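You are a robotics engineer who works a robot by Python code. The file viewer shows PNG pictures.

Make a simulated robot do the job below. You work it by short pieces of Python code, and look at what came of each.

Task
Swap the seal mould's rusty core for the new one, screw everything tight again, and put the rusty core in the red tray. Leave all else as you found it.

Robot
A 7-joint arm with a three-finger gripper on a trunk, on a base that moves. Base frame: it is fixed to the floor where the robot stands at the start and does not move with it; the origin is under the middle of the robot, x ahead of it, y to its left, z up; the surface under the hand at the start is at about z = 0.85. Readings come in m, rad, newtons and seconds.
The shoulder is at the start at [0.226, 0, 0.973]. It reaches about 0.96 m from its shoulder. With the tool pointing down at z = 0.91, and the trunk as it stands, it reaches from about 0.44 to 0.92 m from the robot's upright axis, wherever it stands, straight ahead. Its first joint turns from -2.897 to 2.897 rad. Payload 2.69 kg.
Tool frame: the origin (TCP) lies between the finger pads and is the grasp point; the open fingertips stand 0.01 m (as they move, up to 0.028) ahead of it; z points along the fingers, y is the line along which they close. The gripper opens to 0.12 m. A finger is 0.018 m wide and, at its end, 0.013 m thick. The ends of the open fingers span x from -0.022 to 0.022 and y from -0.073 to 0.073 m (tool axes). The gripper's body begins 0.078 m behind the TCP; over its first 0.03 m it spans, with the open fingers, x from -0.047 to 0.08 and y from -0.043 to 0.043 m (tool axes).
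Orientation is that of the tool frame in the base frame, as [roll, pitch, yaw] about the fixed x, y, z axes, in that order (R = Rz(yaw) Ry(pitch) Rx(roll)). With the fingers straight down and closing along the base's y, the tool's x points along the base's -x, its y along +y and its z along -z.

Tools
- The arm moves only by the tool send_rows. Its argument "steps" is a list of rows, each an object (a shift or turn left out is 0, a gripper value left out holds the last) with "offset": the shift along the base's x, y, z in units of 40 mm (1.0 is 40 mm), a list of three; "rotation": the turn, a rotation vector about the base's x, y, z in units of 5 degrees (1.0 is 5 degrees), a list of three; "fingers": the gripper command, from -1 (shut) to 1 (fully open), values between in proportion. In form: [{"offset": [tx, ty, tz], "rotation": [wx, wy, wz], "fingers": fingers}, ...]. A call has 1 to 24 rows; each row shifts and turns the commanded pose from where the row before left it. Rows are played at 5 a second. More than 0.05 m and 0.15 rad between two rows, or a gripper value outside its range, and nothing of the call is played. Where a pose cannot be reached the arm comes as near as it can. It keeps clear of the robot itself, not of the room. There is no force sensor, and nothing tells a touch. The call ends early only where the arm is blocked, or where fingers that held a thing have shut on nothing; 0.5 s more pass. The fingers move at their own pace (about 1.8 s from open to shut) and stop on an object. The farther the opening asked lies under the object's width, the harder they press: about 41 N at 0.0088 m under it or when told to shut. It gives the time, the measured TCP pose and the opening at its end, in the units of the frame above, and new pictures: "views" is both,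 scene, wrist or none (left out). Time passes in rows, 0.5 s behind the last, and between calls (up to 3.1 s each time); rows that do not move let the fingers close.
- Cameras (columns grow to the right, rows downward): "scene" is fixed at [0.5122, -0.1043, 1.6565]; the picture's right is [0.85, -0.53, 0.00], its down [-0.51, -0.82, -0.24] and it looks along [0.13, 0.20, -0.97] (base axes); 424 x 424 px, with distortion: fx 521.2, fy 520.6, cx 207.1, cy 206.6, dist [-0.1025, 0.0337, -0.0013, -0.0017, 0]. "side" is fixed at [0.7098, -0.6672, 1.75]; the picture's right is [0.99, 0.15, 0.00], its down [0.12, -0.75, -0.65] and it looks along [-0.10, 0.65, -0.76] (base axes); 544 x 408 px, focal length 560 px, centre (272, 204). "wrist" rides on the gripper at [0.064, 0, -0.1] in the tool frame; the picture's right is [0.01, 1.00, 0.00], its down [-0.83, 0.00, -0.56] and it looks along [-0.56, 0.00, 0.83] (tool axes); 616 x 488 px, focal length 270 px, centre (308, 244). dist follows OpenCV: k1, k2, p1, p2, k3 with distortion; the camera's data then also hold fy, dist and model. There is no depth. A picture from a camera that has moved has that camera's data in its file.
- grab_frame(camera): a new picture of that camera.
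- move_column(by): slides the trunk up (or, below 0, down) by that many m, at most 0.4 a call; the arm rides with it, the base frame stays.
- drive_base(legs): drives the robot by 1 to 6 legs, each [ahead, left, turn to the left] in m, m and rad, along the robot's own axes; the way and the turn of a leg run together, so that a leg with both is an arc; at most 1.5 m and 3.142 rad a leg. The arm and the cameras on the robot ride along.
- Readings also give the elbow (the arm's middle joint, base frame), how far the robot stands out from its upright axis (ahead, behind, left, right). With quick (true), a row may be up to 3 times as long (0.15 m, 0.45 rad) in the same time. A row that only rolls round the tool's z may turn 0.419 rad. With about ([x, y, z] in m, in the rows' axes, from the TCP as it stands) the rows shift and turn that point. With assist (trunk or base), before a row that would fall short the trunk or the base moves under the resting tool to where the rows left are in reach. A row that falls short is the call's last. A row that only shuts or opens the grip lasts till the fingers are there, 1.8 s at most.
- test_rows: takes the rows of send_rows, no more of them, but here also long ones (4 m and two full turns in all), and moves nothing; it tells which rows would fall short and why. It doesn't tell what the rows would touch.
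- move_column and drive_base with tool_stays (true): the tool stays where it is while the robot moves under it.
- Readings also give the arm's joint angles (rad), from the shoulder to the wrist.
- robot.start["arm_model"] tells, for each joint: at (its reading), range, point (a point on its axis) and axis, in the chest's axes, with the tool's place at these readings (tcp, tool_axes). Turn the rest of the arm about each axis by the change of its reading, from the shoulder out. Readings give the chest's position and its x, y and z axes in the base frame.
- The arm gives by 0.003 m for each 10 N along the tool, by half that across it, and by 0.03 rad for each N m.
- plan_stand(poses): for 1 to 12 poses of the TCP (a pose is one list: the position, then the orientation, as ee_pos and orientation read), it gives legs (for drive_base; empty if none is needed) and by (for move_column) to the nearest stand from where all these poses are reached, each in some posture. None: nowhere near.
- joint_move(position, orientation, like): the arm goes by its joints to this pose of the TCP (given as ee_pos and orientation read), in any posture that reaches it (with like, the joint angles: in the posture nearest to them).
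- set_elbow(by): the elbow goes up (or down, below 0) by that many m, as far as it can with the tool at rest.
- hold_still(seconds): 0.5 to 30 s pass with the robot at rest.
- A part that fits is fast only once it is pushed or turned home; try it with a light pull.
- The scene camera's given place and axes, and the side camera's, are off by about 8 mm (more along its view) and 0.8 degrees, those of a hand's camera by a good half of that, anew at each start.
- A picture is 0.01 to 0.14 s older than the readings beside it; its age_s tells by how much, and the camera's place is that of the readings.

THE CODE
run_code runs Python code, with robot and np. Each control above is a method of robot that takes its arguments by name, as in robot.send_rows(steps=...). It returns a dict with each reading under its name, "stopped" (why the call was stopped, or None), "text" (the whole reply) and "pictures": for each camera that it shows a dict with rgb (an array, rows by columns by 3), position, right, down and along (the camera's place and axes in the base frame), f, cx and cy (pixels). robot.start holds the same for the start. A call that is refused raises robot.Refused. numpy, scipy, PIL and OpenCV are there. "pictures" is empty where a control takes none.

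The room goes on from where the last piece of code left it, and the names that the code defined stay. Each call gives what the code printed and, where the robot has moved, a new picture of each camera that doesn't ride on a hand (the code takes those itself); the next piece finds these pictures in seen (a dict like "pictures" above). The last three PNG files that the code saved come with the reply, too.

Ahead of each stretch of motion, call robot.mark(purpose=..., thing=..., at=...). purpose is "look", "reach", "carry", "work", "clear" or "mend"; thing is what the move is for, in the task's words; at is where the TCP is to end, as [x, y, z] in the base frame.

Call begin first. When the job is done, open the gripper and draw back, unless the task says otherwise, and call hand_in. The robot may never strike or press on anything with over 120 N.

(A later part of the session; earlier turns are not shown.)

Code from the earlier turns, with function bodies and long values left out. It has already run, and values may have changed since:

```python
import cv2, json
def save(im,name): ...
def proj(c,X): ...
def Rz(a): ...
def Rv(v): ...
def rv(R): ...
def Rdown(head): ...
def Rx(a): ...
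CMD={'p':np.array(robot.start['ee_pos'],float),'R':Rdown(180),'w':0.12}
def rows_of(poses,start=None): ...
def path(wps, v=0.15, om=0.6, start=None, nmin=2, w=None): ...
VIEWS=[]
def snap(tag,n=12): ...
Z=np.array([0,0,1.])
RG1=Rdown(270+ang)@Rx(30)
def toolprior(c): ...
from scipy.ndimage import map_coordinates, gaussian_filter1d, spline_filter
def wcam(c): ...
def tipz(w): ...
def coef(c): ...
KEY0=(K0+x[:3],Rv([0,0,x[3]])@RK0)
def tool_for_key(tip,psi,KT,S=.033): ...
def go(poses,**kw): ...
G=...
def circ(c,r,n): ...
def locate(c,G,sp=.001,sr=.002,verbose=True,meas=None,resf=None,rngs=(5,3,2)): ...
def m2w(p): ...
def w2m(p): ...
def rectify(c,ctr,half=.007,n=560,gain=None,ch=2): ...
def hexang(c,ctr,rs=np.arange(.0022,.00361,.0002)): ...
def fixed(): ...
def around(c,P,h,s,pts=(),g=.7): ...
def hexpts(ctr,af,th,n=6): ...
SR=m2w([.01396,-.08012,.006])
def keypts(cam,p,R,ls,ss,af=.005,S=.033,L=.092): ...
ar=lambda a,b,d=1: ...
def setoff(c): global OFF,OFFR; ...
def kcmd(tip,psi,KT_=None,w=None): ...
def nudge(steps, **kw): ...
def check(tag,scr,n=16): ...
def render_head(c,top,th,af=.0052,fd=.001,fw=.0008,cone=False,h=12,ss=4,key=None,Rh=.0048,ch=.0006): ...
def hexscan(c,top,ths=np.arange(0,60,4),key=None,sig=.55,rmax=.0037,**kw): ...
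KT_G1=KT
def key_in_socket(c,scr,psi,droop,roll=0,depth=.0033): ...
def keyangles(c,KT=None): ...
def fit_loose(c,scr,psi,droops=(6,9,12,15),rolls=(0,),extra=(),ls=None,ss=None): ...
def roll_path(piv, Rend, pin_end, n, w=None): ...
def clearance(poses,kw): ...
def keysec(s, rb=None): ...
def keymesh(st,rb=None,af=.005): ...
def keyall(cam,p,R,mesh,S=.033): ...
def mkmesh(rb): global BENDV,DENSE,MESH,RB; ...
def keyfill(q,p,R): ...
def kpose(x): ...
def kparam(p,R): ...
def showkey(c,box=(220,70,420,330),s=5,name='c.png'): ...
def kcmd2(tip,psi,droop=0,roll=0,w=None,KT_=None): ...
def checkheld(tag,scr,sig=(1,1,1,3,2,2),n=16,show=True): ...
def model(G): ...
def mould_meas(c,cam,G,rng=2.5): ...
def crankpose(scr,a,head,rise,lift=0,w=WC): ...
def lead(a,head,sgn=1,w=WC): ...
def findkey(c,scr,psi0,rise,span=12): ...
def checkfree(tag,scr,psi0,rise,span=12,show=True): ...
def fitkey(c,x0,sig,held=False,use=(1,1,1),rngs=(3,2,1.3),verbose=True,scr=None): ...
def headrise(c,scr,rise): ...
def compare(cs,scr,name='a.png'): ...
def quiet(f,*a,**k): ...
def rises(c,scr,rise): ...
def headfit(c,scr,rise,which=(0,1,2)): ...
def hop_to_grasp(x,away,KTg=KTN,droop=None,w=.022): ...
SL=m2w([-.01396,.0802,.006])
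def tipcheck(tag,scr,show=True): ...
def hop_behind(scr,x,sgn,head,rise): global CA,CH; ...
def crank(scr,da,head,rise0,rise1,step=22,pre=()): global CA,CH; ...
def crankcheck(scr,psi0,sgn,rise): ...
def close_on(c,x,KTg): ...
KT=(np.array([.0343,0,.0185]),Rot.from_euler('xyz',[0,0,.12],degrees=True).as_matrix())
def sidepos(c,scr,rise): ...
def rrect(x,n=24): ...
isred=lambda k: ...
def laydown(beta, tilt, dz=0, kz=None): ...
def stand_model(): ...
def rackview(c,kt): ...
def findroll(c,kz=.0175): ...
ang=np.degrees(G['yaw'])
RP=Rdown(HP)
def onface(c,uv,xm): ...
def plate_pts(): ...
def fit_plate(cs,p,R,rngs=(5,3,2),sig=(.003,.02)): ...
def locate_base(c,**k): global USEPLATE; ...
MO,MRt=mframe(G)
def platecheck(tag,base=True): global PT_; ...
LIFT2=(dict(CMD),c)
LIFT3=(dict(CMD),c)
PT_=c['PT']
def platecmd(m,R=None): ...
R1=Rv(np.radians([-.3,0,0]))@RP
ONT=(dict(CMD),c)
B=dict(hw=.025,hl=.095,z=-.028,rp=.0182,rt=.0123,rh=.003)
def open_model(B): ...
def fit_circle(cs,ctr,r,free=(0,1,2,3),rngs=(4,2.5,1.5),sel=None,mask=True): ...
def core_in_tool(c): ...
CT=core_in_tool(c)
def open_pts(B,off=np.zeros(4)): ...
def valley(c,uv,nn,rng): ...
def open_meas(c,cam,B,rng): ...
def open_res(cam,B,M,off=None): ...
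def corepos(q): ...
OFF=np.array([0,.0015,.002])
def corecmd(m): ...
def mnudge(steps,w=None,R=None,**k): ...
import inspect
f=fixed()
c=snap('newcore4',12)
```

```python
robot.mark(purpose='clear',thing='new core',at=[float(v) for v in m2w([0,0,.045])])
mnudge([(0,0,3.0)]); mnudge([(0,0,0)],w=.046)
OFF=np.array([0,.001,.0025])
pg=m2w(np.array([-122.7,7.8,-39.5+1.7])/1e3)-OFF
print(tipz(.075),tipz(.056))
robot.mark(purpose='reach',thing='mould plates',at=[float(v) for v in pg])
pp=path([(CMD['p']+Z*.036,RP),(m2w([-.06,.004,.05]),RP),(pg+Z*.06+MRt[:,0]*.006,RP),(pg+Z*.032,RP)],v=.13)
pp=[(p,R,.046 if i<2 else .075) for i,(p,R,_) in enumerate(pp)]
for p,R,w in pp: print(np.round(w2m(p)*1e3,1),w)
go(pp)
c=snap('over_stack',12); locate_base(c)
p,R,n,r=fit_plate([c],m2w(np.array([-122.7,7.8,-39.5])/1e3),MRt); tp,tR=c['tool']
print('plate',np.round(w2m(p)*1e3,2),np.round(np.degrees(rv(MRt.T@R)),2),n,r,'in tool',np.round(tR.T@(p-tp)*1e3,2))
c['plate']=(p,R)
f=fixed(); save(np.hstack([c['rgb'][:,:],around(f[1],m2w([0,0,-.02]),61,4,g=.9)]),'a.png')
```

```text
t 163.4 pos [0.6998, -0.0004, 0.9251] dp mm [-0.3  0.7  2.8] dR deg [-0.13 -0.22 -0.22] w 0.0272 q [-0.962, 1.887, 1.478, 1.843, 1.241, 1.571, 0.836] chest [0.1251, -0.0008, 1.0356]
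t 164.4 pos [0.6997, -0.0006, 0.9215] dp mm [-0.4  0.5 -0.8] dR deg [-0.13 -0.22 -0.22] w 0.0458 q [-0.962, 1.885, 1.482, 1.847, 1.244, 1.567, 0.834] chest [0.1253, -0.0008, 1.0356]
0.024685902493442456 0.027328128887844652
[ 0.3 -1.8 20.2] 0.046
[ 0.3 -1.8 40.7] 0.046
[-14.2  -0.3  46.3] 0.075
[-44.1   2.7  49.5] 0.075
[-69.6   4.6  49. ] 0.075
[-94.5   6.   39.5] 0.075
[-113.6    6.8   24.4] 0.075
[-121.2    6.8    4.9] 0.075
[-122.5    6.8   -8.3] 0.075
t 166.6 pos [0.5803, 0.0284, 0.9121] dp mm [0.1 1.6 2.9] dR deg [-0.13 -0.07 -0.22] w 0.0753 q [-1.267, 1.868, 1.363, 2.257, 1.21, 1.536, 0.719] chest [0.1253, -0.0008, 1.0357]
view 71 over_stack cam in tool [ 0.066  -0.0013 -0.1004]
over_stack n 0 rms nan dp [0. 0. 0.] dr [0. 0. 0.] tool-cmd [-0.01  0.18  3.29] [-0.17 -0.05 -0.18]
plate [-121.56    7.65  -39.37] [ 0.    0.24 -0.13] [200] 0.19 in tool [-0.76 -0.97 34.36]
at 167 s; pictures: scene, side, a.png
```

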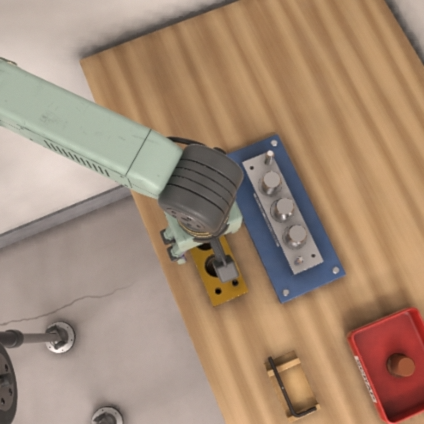

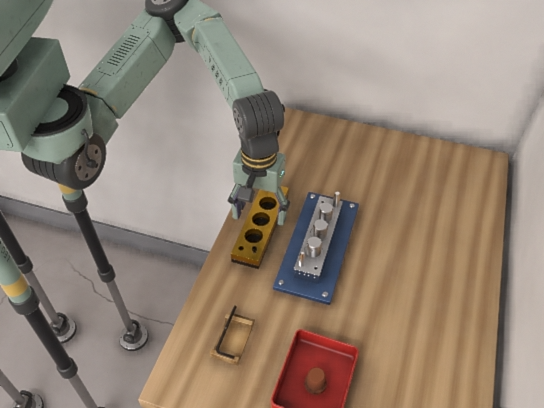

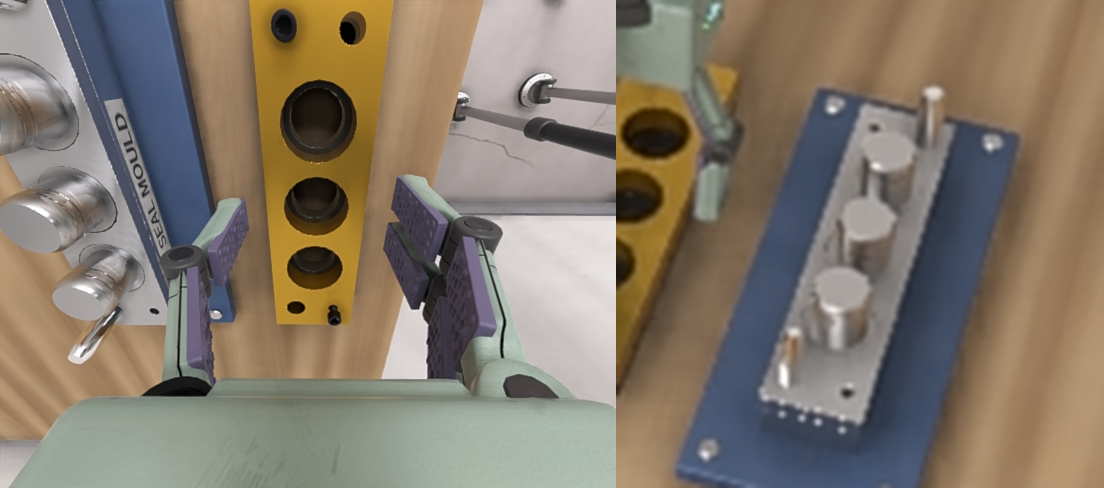

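```python
save(cv2.resize(c['rgb'][30:380,0:250],None,fx=3,fy=3,interpolation=cv2.INTER_CUBIC),'b.png')
tp,tR=c['tool']; p,R=c['plate']
d=tR@(tR.T@(p-tp)-np.array([.0002,0,.0017])); pg=CMD['p']+d
print(d*1e3)
Rg=Rz(.1)@RP
pp=path([(pg,Rg)],v=.07); pp=[(a,b,.068) for a,b,_ in pp]
go(pp)
c=snap('pregrip',10); c['cam']=wcam(c); c['tool']=toolprior(c); tp,tR=c['tool']
p,R,n,r=fit_plate([c],p,R); print('in tool',np.round(tR.T@(p-tp)*1e3,2),np.round(np.degrees(rv(tR.T@R@(RP.T@MRt).T)),2),n,r)
save(c['rgb'],'a.png')
```

```text
[  1.1442   0.6979 -32.6621]
t 168.0 pos [0.5817, 0.0286, 0.8798] dp mm [0.4 1.1 3.2] dR deg [-0.13 -0.07 -0.32] w 0.0684 q [-1.258, 1.836, 1.442, 2.276, 1.285, 1.494, 0.709] chest [0.1253, -0.0008, 1.0357]
view 72 pregrip cam in tool [ 0.064   0.     -0.0996]
in tool [0.88 0.51 2.5 ] [ 0.04 -0.19 -0.08] [187] 0.23
at 168 s; pictures: scene, side, b.png, a.png
```

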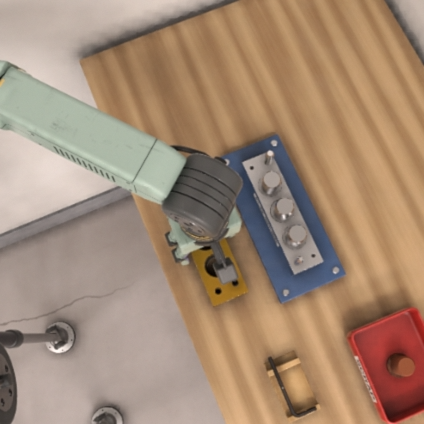

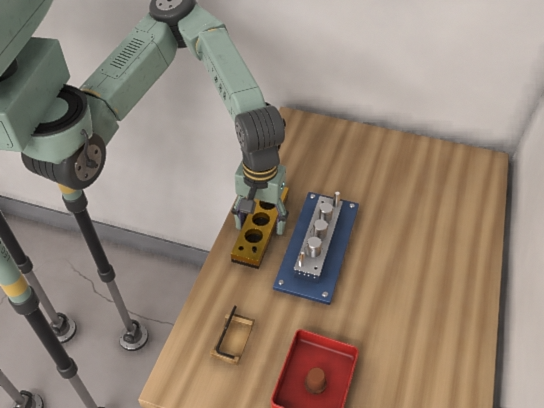

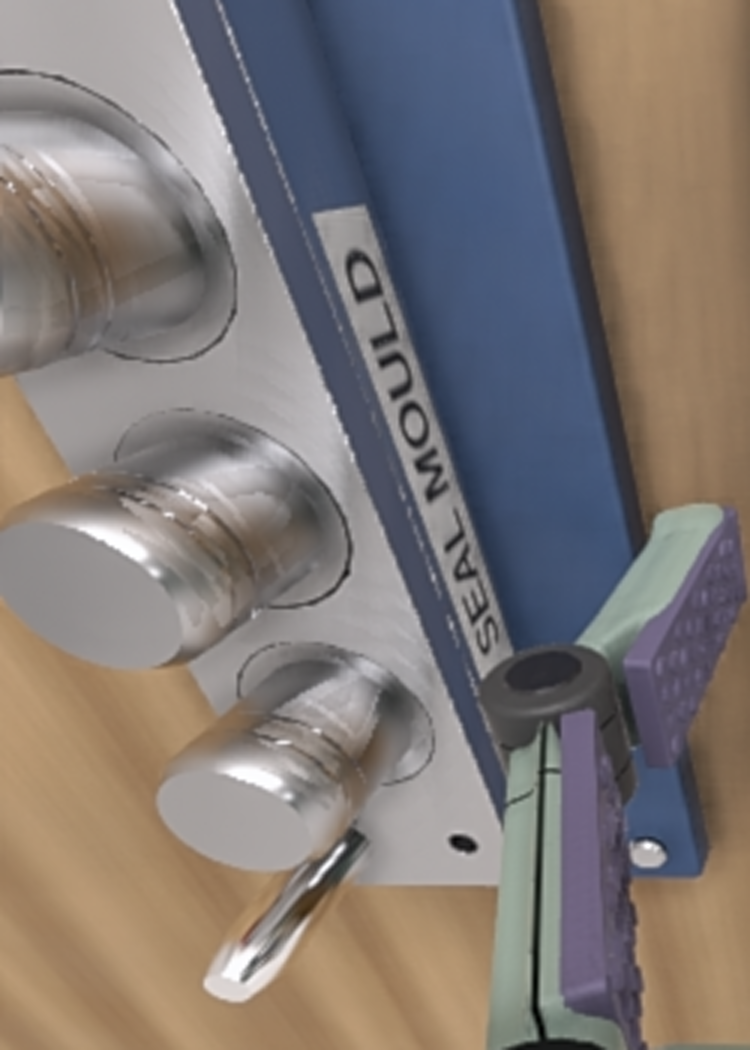

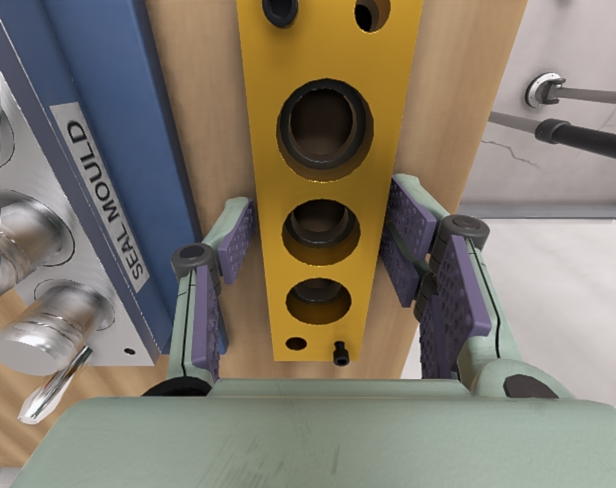

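```python
pg=CMD['p']+tR@np.array([.0006,.0005,.0008])
go([(pg,CMD['R'],.062),(pg,CMD['R'],0)])
robot.mark(purpose='carry',thing='mould plates',at=[float(v) for v in m2w([0,0,.0017])])
go(path([(pg+Z*.030,CMD['R'])],v=.04))
c=platecheck('relift',base=False); print('tool-cmd',np.round((c['tool'][0]-CMD['p'])*1e3,2))
print(LIFT2[0],LIFT3[0],R1)
```

```text
t 169.2 pos [0.5806, 0.0277, 0.8783] dp mm [-0.2  0.7  2.5] dR deg [-0.13 -0.07 -0.32] w 0.056 q [-1.258, 1.834, 1.443, 2.279, 1.288, 1.492, 0.705] chest [0.1253, -0.0008, 1.0357]
t 170.6 pos [0.5816, 0.0274, 0.9088] dp mm [0.8 0.4 3. ] dR deg [-0.1   0.11 -0.32] w 0.056 q [-1.265, 1.864, 1.372, 2.251, 1.216, 1.534, 0.723] chest [0.1273, -0.0004, 1.0338]
view 73 relift cam in tool [ 0.0627 -0.001  -0.0998]
plate in mould [-121.28    7.73   -9.85] [-0.01  0.29 -0.09] [184] 0.24 | in tool [ 0.1  -0.01  1.25] [-0.2  -0.14 -0.1 ]
  by fixed cams [-121.2     8.59   -9.29] [ 0.33  0.23 -0.12] [57, 142] 0.38
tool-cmd [0.85 0.62 3.16]
{'p': array([ 0.701 , -0.0017,  0.9426]), 'R': array([[-0.1554, -0.9878,  0.008 ],
       [-0.9878,  0.1554,  0.001 ],
       [-0.0022, -0.0078, -1.    ]]), 'w': 0} {'p': array([ 0.701 , -0.0017,  0.9766]), 'R': array([[-0.1554, -0.9878,  0.008 ],
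       [-0.9878,  0.1554,  0.001 ],
       [-0.0022, -0.0078, -1.    ]]), 'w': 0} [[-0.1578 -0.9875  0.    ]
 [-0.9875  0.1578 -0.0052]
 [ 0.0052 -0.0008 -1.    ]]
at 171 s; pictures: scene, side, a.png
```

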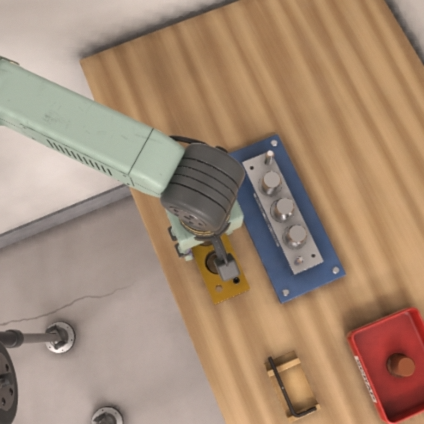

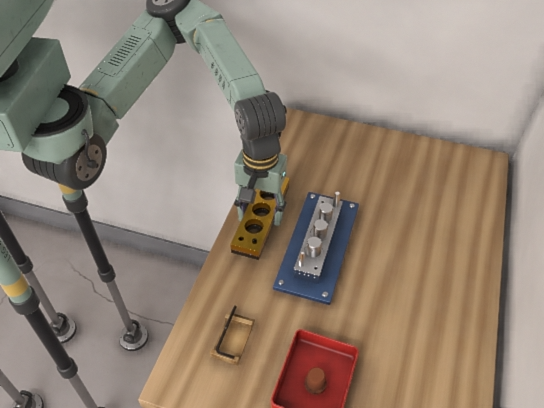

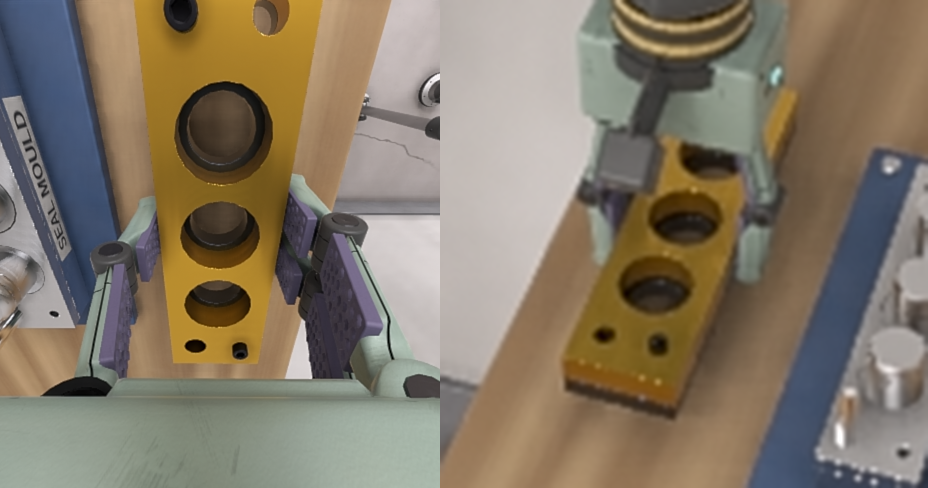

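```python
PT_=c['PT']; OFF=np.array([.0003,.001,.003]); R1=Rv(MRt@np.radians([-.1,-.25,.1]))@CMD['R']
pp=path([platecmd([-.117,.0075,.025]),platecmd([-.095,.006,.051]),platecmd([-.06,.004,.057]),platecmd([-.015,.001,.055]),platecmd([0,0,.044])],v=.10)
for p,R,w in pp: print(np.round(w2m(p)*1e3,1),w)
go(pp)
c=platecheck('overpins'); print('tool-cmd',np.round((c['tool'][0]-CMD['p'])*1e3,2))
```

```text
[-121.6    7.    -1.7] None
[-118.7    6.7   16.8] None
[-112.2    6.2   33.8] None
[-98.2   5.3  47.8] None
[-81.5   4.3  52.9] None
[-62.    3.2  55.2] None
[-42.9   1.9  55. ] None
[-23.9   0.7  54. ] None
[-7.4 -0.5 49.3] None
[-0.2 -0.9 42.3] None
t 173.7 pos [0.7009, -0.0003, 0.9623] dp mm [ 1.1 -0.1  2.5] dR deg [-0.3   0.03 -0.01] w 0.056 q [-0.97, 1.936, 1.421, 1.808, 1.182, 1.616, 0.848] chest [0.1261, -0.0011, 1.0321]
view 74 overpins cam in tool [ 0.0636 -0.0008 -0.1001]
overpins n 15 rms 0.18 dp [-0.14  0.02 -0.03] dr [ 0.01  0.   -0.02] tool-cmd [ 0.8  -0.26  2.8 ] [-0.25  0.03 -0.03]
plate in mould [ 0.66 -1.16 43.73] [-0.19 -0.32  0.25] [184] 0.25 | in tool [0.09 0.02 1.32] [ 0.05 -0.16 -0.08]
  by fixed cams [ 0.43  0.06 44.12] [ 0.25 -1.07  0.46] [89, 124] 0.32
tool-cmd [ 0.8  -0.26  2.8 ]
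at 174 s; pictures: scene, side, a.png
```

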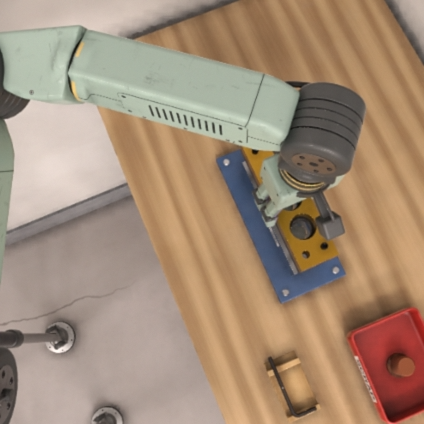

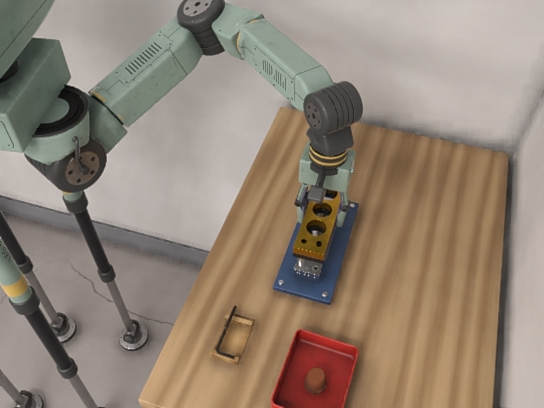

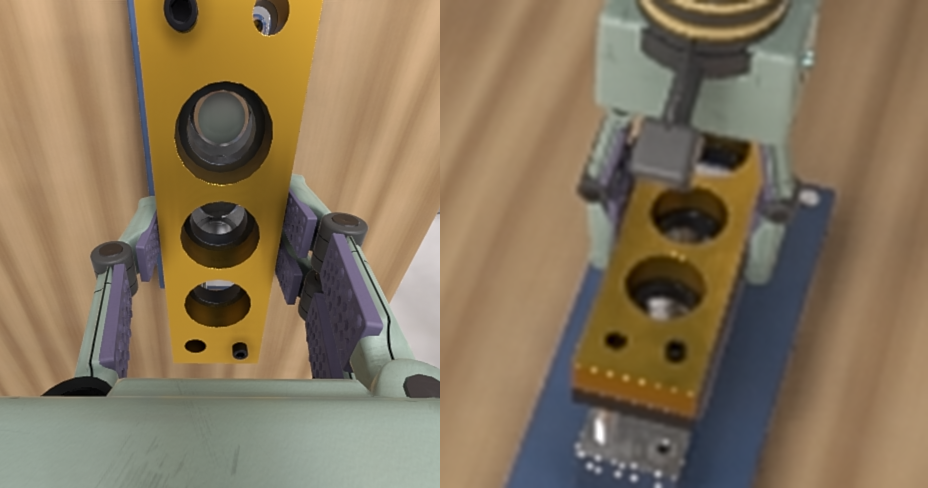

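```python
for L in (LIFT2,LIFT3):
    v=L[1]; print(np.round(w2m(v['plate'][0])*1e3,2),np.round(np.degrees(rv(MRt.T@v['plate'][1])),2),np.round(np.degrees(rv(MRt.T@v['plate2'][1])),2) if 'plate2' in v else None)
R2=Rv(MRt@np.radians([.1,.25,-.2]))@CMD['R']
mnudge([(-.25,.4,-2),(-.25,.4,-6),(-.25,.4,-10),(-.25,.4,-14),(-.25,.4,-18),(-.25,.4,-21)],R=R2)
c=platecheck('onpins'); print('tool-cmd',np.round((c['tool'][0]-CMD['p'])*1e3,2))
```

```text
[ 0.41 -0.77 17.74] [ 0.31  0.12 -0.03] [0.79 0.38 0.1 ]
[ 1.55 -1.23 59.09] [ 0.35 -0.25 -0.06] [ 1.01 -0.54  0.16]
t 175.4 pos [0.7, 0.0011, 0.9402] dp mm [0.4 0.8 1.4] dR deg [-0.35 -0.04 -0.16] w 0.056 q [-0.974, 1.908, 1.449, 1.834, 1.211, 1.588, 0.846] chest [0.1262, -0.0012, 1.0321]
view 75 onpins cam in tool [ 0.0639 -0.0005 -0.1002]
onpins n 14 rms 0.15 dp [0.06 0.21 0.23] dr [ 0.01 -0.    0.01] tool-cmd [0.17 0.73 2.01] [-0.37 -0.09 -0.15]
plate in mould [-0.33  0.07 21.98] [-0.15 -0.08 -0.09] [169] 0.27 | in tool [ 0.13 -0.01  1.29] [-0.07 -0.2  -0.06]
  by fixed cams [-0.73  0.37 23.  ] [ 0.05 -0.26  0.01] [86, 104] 0.31
tool-cmd [0.17 0.73 2.01]
at 175 s; pictures: scene, side, a.png
```

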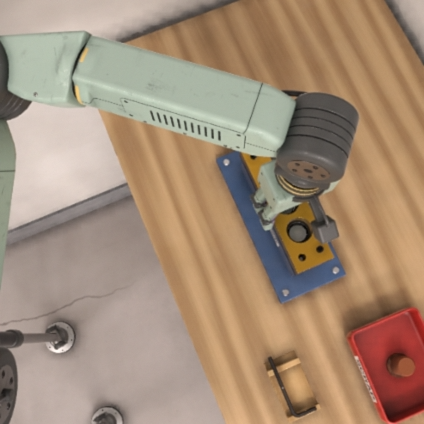

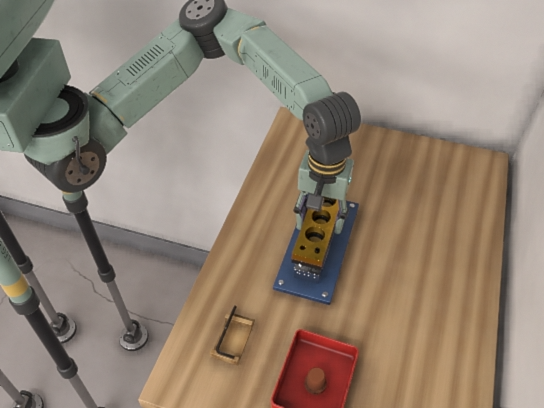

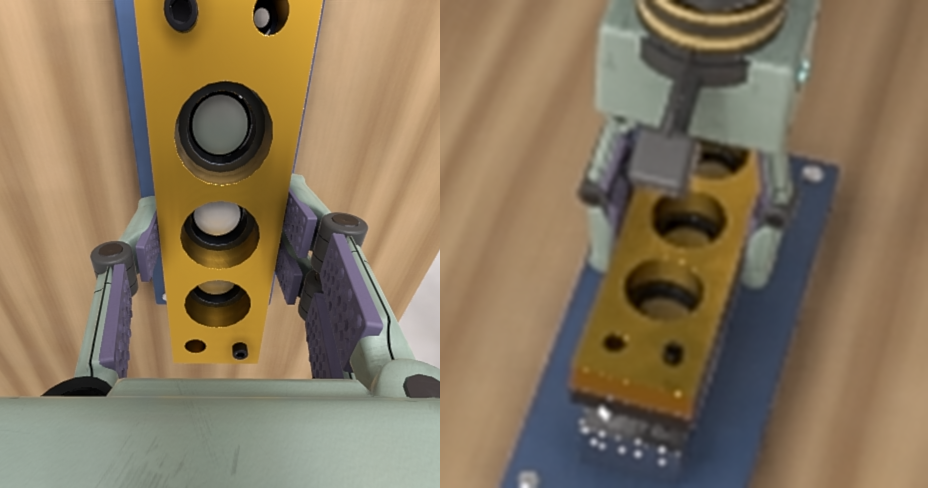

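```python
mnudge([(.1,-.1,-3),(.2,-.2,-8),(.3,-.3,-13),(.3,-.3,-18),(.3,-.3,-22),(.3,-.3,-24.5)],R=Rv(MRt@np.radians([.15,0,0]))@CMD['R'])
c=platecheck('seated'); print('tool-cmd',np.round((c['tool'][0]-CMD['p'])*1e3,2))
```

```text
t 176.7 pos [0.6997, 0.0024, 0.9183] dp mm [-0.2  2.5  4. ] dR deg [-0.35 -0.15  0.01] w 0.056 q [-0.969, 1.883, 1.487, 1.855, 1.248, 1.557, 0.834] chest [0.1257, -0.0012, 1.0324]
view 76 seated cam in tool [ 0.0661 -0.0019 -0.1005]
seated n 24 rms 0.09 dp [ 0.34 -0.34  0.65] dr [-0.01 -0.01  0.  ] tool-cmd [0.39 0.64 5.18] [-0.37 -0.15 -0.02]
plate in mould [ 0.28 -0.24  0.49] [-0.06 -0.28  0.03] [181] 0.23 | in tool [ 0.09 -0.09  1.43] [ 0.08 -0.12 -0.05]
  by fixed cams [-0.07  0.43  1.01] [1.24 1.54 0.37] [90, 95] 0.49
tool-cmd [0.39 0.64 5.18]
at 177 s; pictures: scene, side, a.png
```

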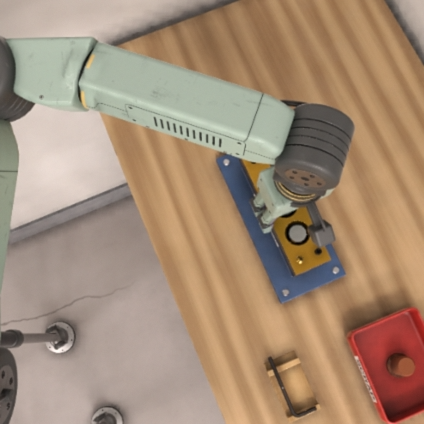

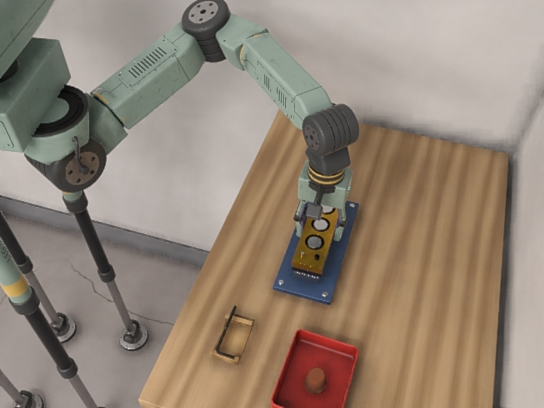

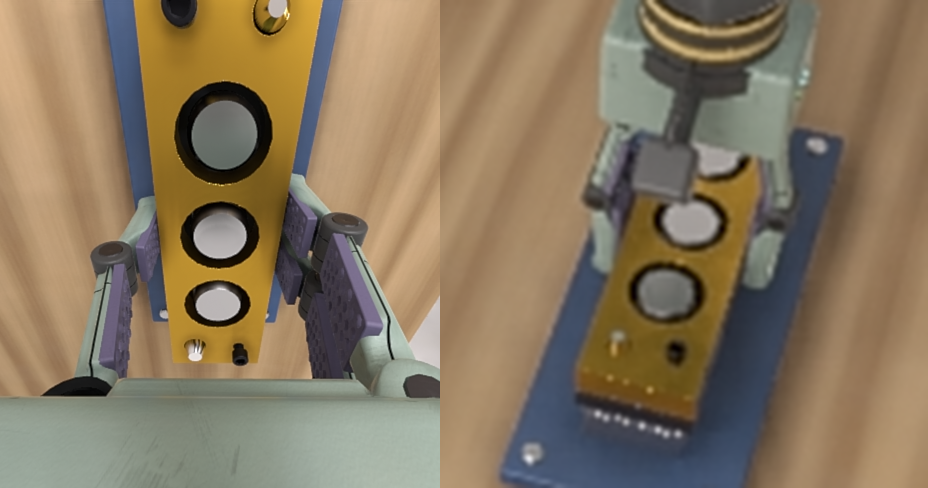

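```python
robot.mark(purpose='clear',thing='mould plates',at=[float(v) for v in m2w([0,-.016,.02])])
mnudge([(0,0,0)],w=.072)
go(path([(CMD['p']+MRt@np.array([0,-.016,.022]),RP)],v=.06))
c=snap('afterplates',16); locate(c,G); c['fixed']=fixed(); c['kx']=None
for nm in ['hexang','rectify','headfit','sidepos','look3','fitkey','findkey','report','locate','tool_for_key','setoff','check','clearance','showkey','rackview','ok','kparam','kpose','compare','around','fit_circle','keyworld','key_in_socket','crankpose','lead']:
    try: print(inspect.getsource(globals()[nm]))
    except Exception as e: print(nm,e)
save(np.hstack([c['rgb'],around(c['fixed'][1],m2w([0,0,-.02]),61,4,g=.9)]),'a.png')
```

```text
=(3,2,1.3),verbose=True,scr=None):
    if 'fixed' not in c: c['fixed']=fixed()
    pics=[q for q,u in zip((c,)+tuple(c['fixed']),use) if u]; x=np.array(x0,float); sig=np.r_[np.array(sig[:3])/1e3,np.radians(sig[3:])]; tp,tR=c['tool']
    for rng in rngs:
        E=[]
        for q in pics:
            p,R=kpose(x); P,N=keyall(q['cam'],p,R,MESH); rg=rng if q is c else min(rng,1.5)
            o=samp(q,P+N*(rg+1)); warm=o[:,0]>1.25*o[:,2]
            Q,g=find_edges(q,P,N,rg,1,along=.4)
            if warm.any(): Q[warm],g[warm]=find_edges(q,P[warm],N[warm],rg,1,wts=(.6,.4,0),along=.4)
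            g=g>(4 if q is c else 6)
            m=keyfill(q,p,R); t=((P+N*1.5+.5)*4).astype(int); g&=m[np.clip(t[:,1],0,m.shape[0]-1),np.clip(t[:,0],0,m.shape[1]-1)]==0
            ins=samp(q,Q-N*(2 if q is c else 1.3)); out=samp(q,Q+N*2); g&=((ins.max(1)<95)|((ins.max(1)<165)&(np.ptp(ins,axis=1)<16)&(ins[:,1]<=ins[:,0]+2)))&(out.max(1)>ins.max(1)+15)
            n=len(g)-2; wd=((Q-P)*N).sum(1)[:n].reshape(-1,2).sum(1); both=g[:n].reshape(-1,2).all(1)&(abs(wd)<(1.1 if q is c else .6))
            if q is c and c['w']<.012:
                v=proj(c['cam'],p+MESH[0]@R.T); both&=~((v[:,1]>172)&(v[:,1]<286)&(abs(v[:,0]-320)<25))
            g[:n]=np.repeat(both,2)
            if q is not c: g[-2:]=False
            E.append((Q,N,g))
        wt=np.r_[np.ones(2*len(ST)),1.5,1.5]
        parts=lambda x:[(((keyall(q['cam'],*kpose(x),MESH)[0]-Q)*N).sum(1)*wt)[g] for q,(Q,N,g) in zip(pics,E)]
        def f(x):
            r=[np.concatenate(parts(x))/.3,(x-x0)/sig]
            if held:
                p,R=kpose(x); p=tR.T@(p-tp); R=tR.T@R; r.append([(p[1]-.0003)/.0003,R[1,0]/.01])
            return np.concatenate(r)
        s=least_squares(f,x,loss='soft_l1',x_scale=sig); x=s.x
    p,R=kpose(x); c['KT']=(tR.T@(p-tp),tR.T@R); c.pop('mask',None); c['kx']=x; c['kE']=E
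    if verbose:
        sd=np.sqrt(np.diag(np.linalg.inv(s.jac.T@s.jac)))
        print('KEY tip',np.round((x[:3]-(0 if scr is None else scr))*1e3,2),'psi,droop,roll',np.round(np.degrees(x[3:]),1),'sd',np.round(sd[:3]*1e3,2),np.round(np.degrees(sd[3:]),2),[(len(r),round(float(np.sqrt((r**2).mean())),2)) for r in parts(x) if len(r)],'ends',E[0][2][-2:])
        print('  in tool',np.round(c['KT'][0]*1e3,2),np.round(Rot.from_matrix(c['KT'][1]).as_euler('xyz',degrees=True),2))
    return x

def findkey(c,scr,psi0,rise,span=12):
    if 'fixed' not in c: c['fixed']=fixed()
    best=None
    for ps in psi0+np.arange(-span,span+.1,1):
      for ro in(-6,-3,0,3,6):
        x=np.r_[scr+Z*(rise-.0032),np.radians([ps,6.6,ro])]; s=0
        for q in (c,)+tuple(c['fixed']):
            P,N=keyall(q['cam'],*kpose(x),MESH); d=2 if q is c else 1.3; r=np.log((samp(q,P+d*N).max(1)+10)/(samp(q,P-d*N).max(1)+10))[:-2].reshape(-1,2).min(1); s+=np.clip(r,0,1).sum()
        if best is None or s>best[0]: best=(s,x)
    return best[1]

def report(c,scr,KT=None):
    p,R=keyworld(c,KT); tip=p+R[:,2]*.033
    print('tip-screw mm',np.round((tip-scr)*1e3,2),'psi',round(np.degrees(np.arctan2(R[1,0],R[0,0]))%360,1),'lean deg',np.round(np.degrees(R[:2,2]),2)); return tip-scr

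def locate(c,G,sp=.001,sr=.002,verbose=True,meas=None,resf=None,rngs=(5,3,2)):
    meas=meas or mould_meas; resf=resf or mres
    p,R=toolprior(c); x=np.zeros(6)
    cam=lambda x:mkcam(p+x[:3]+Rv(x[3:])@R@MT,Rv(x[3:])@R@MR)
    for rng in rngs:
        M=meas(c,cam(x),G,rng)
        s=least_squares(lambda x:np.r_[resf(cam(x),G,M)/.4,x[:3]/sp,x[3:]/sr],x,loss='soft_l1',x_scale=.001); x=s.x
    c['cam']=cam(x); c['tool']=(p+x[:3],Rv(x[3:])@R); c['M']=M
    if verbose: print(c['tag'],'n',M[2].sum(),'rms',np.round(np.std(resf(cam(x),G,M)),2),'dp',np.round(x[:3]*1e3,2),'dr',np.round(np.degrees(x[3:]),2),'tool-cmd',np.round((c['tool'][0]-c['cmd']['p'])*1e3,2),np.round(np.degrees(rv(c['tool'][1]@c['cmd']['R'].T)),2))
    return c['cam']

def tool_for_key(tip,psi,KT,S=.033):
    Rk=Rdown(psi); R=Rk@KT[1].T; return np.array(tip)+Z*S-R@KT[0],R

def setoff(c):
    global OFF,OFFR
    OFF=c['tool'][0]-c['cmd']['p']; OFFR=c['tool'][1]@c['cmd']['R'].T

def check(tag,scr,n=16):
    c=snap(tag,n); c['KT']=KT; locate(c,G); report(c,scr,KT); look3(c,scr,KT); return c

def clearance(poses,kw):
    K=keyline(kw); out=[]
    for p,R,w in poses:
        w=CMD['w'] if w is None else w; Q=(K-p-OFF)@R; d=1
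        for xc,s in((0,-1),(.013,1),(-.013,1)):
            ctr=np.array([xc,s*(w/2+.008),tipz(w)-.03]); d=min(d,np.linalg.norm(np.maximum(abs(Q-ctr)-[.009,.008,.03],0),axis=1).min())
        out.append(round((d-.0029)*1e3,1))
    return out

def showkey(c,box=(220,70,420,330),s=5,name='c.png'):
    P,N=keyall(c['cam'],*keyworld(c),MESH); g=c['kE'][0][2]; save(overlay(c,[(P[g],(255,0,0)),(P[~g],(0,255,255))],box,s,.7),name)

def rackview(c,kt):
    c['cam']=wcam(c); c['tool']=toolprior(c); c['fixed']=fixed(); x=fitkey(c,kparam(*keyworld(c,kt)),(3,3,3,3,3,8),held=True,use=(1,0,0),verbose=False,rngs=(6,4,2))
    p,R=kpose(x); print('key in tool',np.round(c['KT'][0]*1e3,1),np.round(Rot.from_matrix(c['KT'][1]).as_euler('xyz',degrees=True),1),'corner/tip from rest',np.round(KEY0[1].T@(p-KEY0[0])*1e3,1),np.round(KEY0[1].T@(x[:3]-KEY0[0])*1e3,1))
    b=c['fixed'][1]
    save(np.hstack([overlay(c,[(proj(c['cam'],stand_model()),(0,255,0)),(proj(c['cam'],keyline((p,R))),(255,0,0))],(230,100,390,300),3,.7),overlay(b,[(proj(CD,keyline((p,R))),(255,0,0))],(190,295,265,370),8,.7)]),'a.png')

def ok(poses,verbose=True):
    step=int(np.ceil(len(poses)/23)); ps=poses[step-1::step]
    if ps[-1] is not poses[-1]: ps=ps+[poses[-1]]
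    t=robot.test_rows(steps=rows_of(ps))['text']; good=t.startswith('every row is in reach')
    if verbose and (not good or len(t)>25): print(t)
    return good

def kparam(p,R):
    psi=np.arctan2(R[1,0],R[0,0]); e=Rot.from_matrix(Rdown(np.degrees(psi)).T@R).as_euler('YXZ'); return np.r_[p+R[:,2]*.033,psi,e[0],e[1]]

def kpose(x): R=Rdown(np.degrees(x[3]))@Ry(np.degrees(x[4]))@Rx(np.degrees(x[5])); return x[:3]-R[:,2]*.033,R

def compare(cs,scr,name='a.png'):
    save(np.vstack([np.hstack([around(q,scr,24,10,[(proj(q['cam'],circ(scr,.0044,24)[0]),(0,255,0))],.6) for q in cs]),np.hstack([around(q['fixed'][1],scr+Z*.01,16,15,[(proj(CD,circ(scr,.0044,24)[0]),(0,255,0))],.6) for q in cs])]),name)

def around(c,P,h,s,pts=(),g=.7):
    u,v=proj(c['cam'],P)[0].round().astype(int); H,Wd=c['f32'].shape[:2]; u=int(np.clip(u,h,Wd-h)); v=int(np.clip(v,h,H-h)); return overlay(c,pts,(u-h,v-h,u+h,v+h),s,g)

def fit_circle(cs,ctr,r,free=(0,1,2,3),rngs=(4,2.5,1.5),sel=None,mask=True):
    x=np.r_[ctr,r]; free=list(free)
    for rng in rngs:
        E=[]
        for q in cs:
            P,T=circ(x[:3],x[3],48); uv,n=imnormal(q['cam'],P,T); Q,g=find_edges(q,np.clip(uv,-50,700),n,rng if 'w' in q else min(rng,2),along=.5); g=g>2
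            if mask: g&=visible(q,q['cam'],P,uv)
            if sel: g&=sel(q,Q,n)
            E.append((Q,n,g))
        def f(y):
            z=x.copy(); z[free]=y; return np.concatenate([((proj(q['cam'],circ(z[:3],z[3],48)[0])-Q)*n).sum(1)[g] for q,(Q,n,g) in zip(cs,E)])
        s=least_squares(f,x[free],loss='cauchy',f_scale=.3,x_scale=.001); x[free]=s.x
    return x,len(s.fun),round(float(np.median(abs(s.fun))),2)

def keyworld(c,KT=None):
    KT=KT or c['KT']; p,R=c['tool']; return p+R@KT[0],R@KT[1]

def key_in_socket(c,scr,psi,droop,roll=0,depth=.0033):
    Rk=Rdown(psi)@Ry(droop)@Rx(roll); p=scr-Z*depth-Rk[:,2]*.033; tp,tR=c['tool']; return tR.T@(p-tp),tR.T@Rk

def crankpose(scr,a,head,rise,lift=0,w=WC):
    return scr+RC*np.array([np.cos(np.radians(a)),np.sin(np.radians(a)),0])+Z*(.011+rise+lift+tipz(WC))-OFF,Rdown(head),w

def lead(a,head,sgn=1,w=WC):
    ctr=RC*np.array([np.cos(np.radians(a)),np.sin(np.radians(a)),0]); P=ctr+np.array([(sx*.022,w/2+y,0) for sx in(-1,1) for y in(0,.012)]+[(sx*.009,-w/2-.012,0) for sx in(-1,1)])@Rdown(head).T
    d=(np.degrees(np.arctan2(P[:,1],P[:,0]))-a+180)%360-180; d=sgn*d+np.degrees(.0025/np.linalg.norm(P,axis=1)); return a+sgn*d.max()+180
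at 179 s; pictures: scene, side, a.png
```

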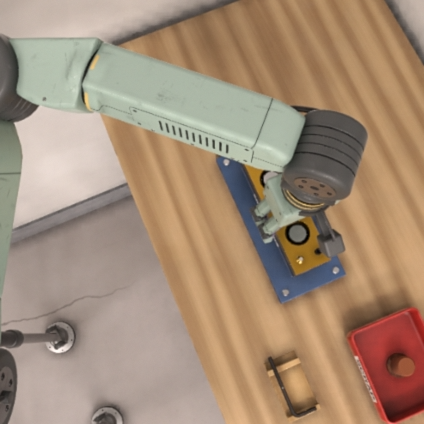

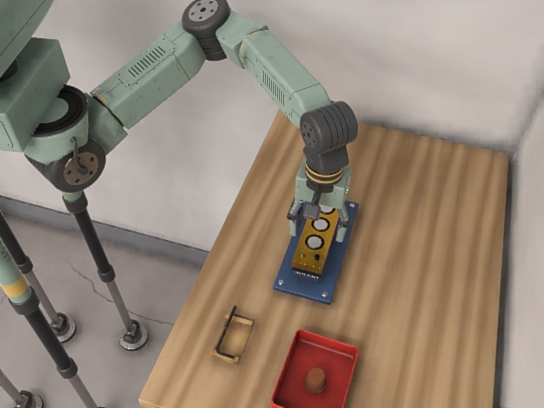

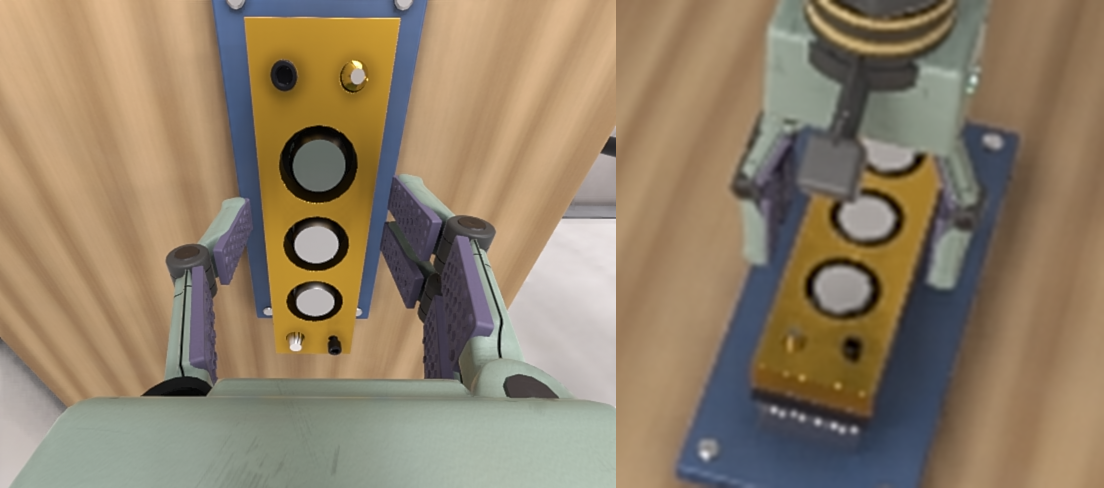

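```python
locate(c,G); CAFT=c
for s in (SR,SL):
    try: print(headfit(c,s,.00485))
    except Exception as e: print(e)
print(hexang(c,SR+Z*(.00485-.0007)))
x,n,r=fit_circle([c],SR+Z*.0042,.005,free=(0,1,3)); print((x[:3]-SR)*1e3,x[3],n,r)
save(np.hstack([around(c,SR+Z*.00485,22,12,[(proj(c['cam'],circ(SR+Z*.00485,.0044,24)[0]),(0,255,0))],.5),around(c,SL+Z*.00485,22,12,[(proj(c['cam'],circ(SL+Z*.00485,.0044,24)[0]),(0,255,0))],.5)]),'a.png')
```

```text
afterplates n 262 rms 0.22 dp [ 1.01  2.23 -0.52] dr [ 0.   -0.34 -0.01] tool-cmd [-1.04  0.06  1.61] [-0.2  -0.4  -0.05]
head [-0.3  -0.36  5.29] sd [0.04 0.03 0.24] [35, 22, 25]
[-0.0003 -0.0004  0.0053]
head [-0.6   0.6   4.17] sd [0.08 1.39 1.03] [9, 0, 0]
[-0.0006  0.0006  0.0042]
[[ 2.2 23.4  2.9 33.6]
 [ 2.4 26.3  2.6 30.7]
 [ 2.6 26.3  1.3 28.6]
 [ 2.8 24.9  0.9 24.2]
 [ 3.  24.2  1.6 21.5]
 [ 3.2 25.1  1.6 20.4]
 [ 3.4 26.8  0.6 19.6]
 [ 3.6 28.4  0.1 17. ]]
[-0.3704 -0.3907  4.2   ] 0.004890997177519699 48 0.1
at 179 s; pictures: a.png
```

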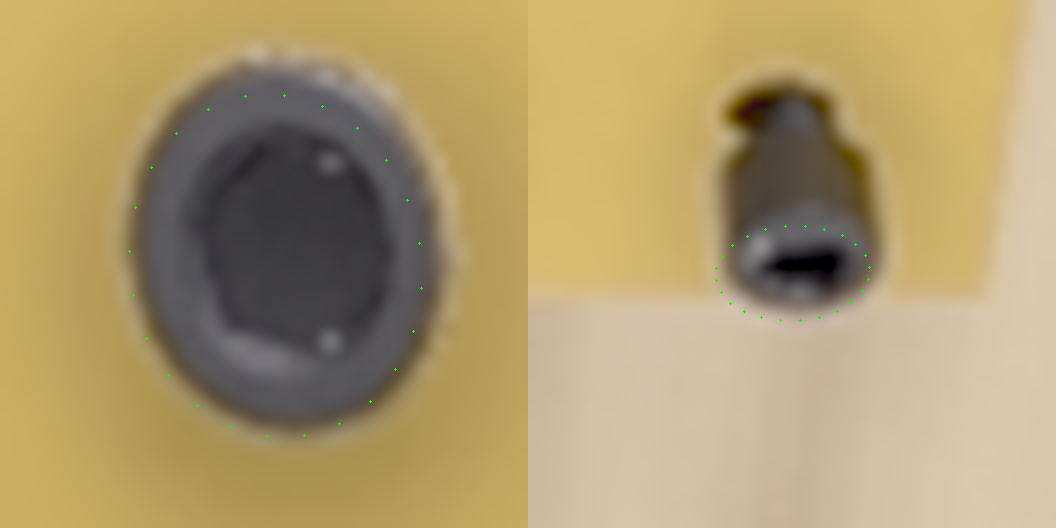

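```python
TR=SR+np.array([-.00035,-.00038,.0050])
print(hexang(c,TR-Z*.0007))
print([(i,v['tag']) for i,v in enumerate(VIEWS)])
def hexdraw(im,th,half=.007,r=.0033):
    n=im.shape[0]; im=im.copy()
    for k in range(6):
        a=np.radians(th+60*k); cv2.circle(im,(int(n/2+r*np.cos(a)/half*n/2),int(n/2-r*np.sin(a)/half*n/2)),3,(255,0,0),-1)
    return im
im=rectify(c,TR-Z*.0007,gain=5)
save(np.hstack([im,hexdraw(im,25)]),'a.png')
```

```text
[[ 2.2 15.8  0.3 31.6]
 [ 2.4 17.8  1.9 28.1]
 [ 2.6 22.   4.  26.6]
 [ 2.8 25.1  3.5 25.4]
 [ 3.  26.6  1.4 22.4]
 [ 3.2 29.7  0.6 20.7]
 [ 3.4 33.9  0.5 23.6]
 [ 3.6 35.6  0.2 24.5]]
[(0, 'start'), (1, 'way1'), (2, 'prekey'), (3, 'atkey'), (4, 'keygrip'), (5, 'way2'), (6, 'way3'), (7, 'hoverR'), (8, 'inR'), (9, 'inR2'), (10, 'inR3'), (11, 'inR4'), (12, 'inR5'), (13, 'inR6'), (14, 'inR7'), (15, 'loose'), (16, 'loose2'), (17, 'flipped'), (18, 'gripF'), (19, 'crackR'), (20, 'halfR'), (21, 'rel1'), (22, 'crank1'), (23, 'crank2'), (24, 'crank3'), (25, 'crank3b'), (26, 'crank4'), (27, 'crank5'), (28, 'crank'), (29, 'crank6'), (30, 'crank7'), (31, 'pregrip'), (32, 'grip2'), (33, 'hoverL'), (34, 'mouthL'), (35, 'inL'), (36, 'crackL'), (37, 'relL'), (38, 'crank'), (39, 'crank'), (40, 'crank'), (41, 'crank'), (42, 'crank'), (43, 'pregripL'), (44, 'grip3'), (45, 'lastL1'), (46, 'lastL2'), (47, 'pass'), (48, 'overrack'), (49, 'roll1'), (50, 'roll2'), (51, 'keyrest'), (52, 'overplates'), (53, 'atplates'), (54, 'lift1'), (55, 'lift2'), (56, 'lift3'), (57, 'overtable'), (58, 'ontable'), (59, 'leftplates'), (60, 'overcore'), (61, 'gripcore'), (62, 'coreup'), (63, 'intray'), (64, 'overnew'), (65, 'atnew'), (66, 'gripnew'), (67, 'overpocket'), (68, 'inpocket'), (69, 'newcore3'), (70, 'newcore4'), (71, 'over_stack'), (72, 'pregrip'), (73, 'relift'),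 (74, 'overpins'), (75, 'onpins'), (76, 'seated'), (77, 'afterplates')]
at 179 s; pictures: a.png
```

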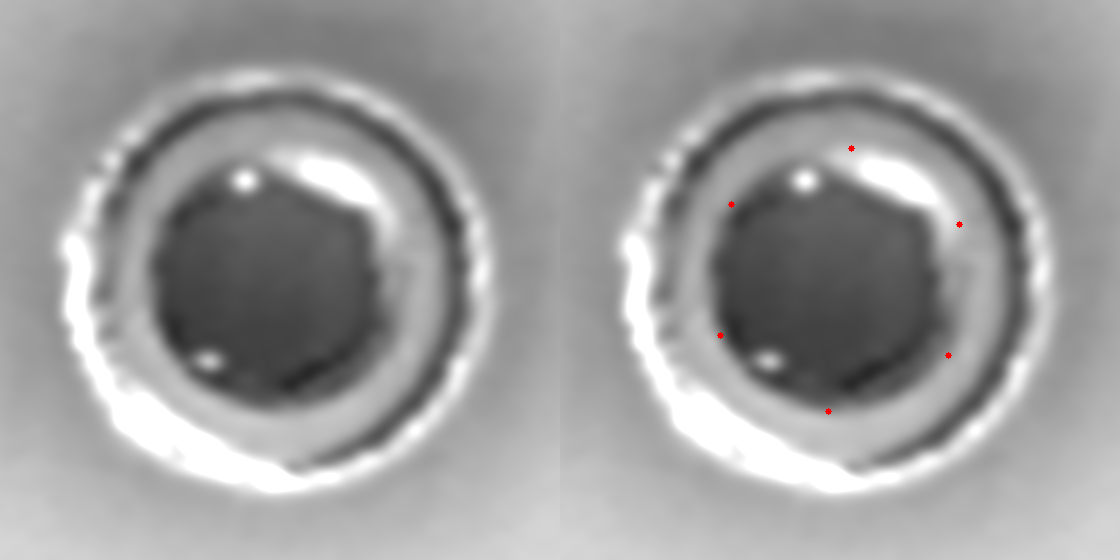

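```python
def hexgrad(c,ctr,r0=.0019,r1=.0036,half=.007,n=280):
    t=np.linspace(-half,half,n); XX,YY=np.meshgrid(t,t); P=np.stack([XX.ravel(),YY.ravel(),0*XX.ravel()],1)+ctr
    uv=proj(c['cam'],P); im=map_coordinates(coef(c)[2],[uv[:,1],uv[:,0]],order=3,prefilter=False,mode='nearest').reshape(n,n)
    gy,gx=np.gradient(np.log(np.maximum(im,1)+10)); r=np.hypot(XX,YY); m=(r>r0)&(r<r1); g=(gx+1j*gy)[m]
    z=(abs(g)**2*np.exp(6j*np.angle(g))).sum()/(abs(g)**2).sum(); return round((np.degrees(np.angle(z))/6+30)%60,1),round(abs(z),2)
print(hexgrad(c,TR-Z*.0007),hexgrad(c,TR-Z*.0007,r1=.0033),hexgrad(c,TR-Z*.0015,r1=.0033))
print(hexang(c,TR-Z*.002))
v=VIEWS[33]; print('L earlier',hexgrad(v,SL-Z*.0007),hexang(v,SL-Z*.0007)[:,3])
print(KT_G1 if 'KT_G1' in globals() else None, KT, KEY0, ang, RG1)
KG=(np.array([.0346,.0003,.021]),Rx(61.4))
for ps in range(300,521,15):
    p,R=tool_for_key(TR,ps,KG)
    t=robot.test_rows(steps=rows_of([(p+Z*.1,Rdown(400),None),(p+Z*.02,Rdown(min(ps,450))@Rx(-30),None),(p,R,None)]))['text']; print(ps,np.round(R[:,2],2),t[:230])
```

```text
(np.float64(37.6), np.float64(0.19)) (np.float64(37.6), np.float64(0.2)) (np.float64(37.8), np.float64(0.2))
[[ 2.2 15.8  0.3 16.5]
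 [ 2.4 16.8  1.6 22.9]
 [ 2.6 20.   3.7 24.7]
 [ 2.8 23.3  3.9 26.4]
 [ 3.  26.2  1.8 27.4]
 [ 3.2 30.3  0.6 22.6]
 [ 3.4 34.6  0.6 19.9]
 [ 3.6 36.1  0.3 22. ]]
L earlier (np.float64(50.7), np.float64(0.14)) [47.6 47.5 47.5 47.4 47.4 47.9 51.9  3.4]
(array([0.0346, 0.0003, 0.0158]), array([[ 1.    ,  0.0067,  0.006 ],
       [ 0.0021,  0.4787, -0.878 ],
       [-0.0087,  0.8779,  0.4787]])) (array([0.0343, 0.    , 0.0185]), array([[ 1.    , -0.0021,  0.    ],
       [ 0.0021,  1.    ,  0.    ],
       [ 0.    ,  0.    ,  1.    ]])) (array([ 0.5524, -0.2612,  0.8669]), array([[-0.1584,  0.    ,  0.9874],
       [-0.9874,  0.    , -0.1584],
       [ 0.    , -1.    ,  0.    ]])) -9.077846561950818 [[-0.1588 -0.855   0.4937]
 [-0.9873  0.1376 -0.0794]
 [ 0.     -0.5    -0.866 ]]
300 [-0.76 -0.44 -0.48] every row is in reach
315 [-0.62 -0.62 -0.48] every row is in reach
330 [-0.44 -0.76 -0.48] every row is in reach
345 [-0.23 -0.85 -0.48] every row is in reach
360 [-0.   -0.88 -0.48] every row is in reach
375 [ 0.23 -0.85 -0.48] every row is in reach
390 [ 0.44 -0.76 -0.48] every row is in reach
405 [ 0.62 -0.62 -0.48] every row is in reach
420 [ 0.76 -0.44 -0.48] every row is in reach
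435 [ 0.85 -0.23 -0.48] would fall short: row 3 (row 3: joint 4 at its end (1 is at the shoulder); short by 0.003 m and 0.07 rad; the last pose is in reach with the trunk moved by -0.05 m; with assist the robot looks for a place from which the rows are i
450 [ 0.88 -0.   -0.48] every row is in reach
465 [ 0.85  0.23 -0.48] would fall short: row 3 (row 3: joint 6, 7 at its end (1 is at the shoulder); short by 0.01 m and 0.314 rad; another posture of the arm reaches the last pose; with assist the robot looks for a place from which the rows are in reac
480 [ 0.76  0.44 -0.48] would fall short: row 3 (row 3: joint 6, 7 at its end (1 is at the shoulder); short by 0.014 m and 0.541 rad; another posture of the arm reaches the last pose; with assist the robot looks for a place from which the rows are in rea
495 [ 0.62  0.62 -0.48] would fall short: row 3 (row 3: joint 6, 7 at its end (1 is at the shoulder); short by 0.015 m and 0.716 rad; another posture of the arm reaches the last pose; with assist the robot looks for a place from which the rows are in rea
510 [ 0.44  0.76 -0.48] would fall short: row 3 (row 3: joint 6, 7 at its end (1 is at the shoulder); short by 0.016 m and 0.925 rad; another posture of the arm reaches the last pose; with assist the robot looks for a place from which the rows are in rea
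at 179 s; pictures: scene, side
```

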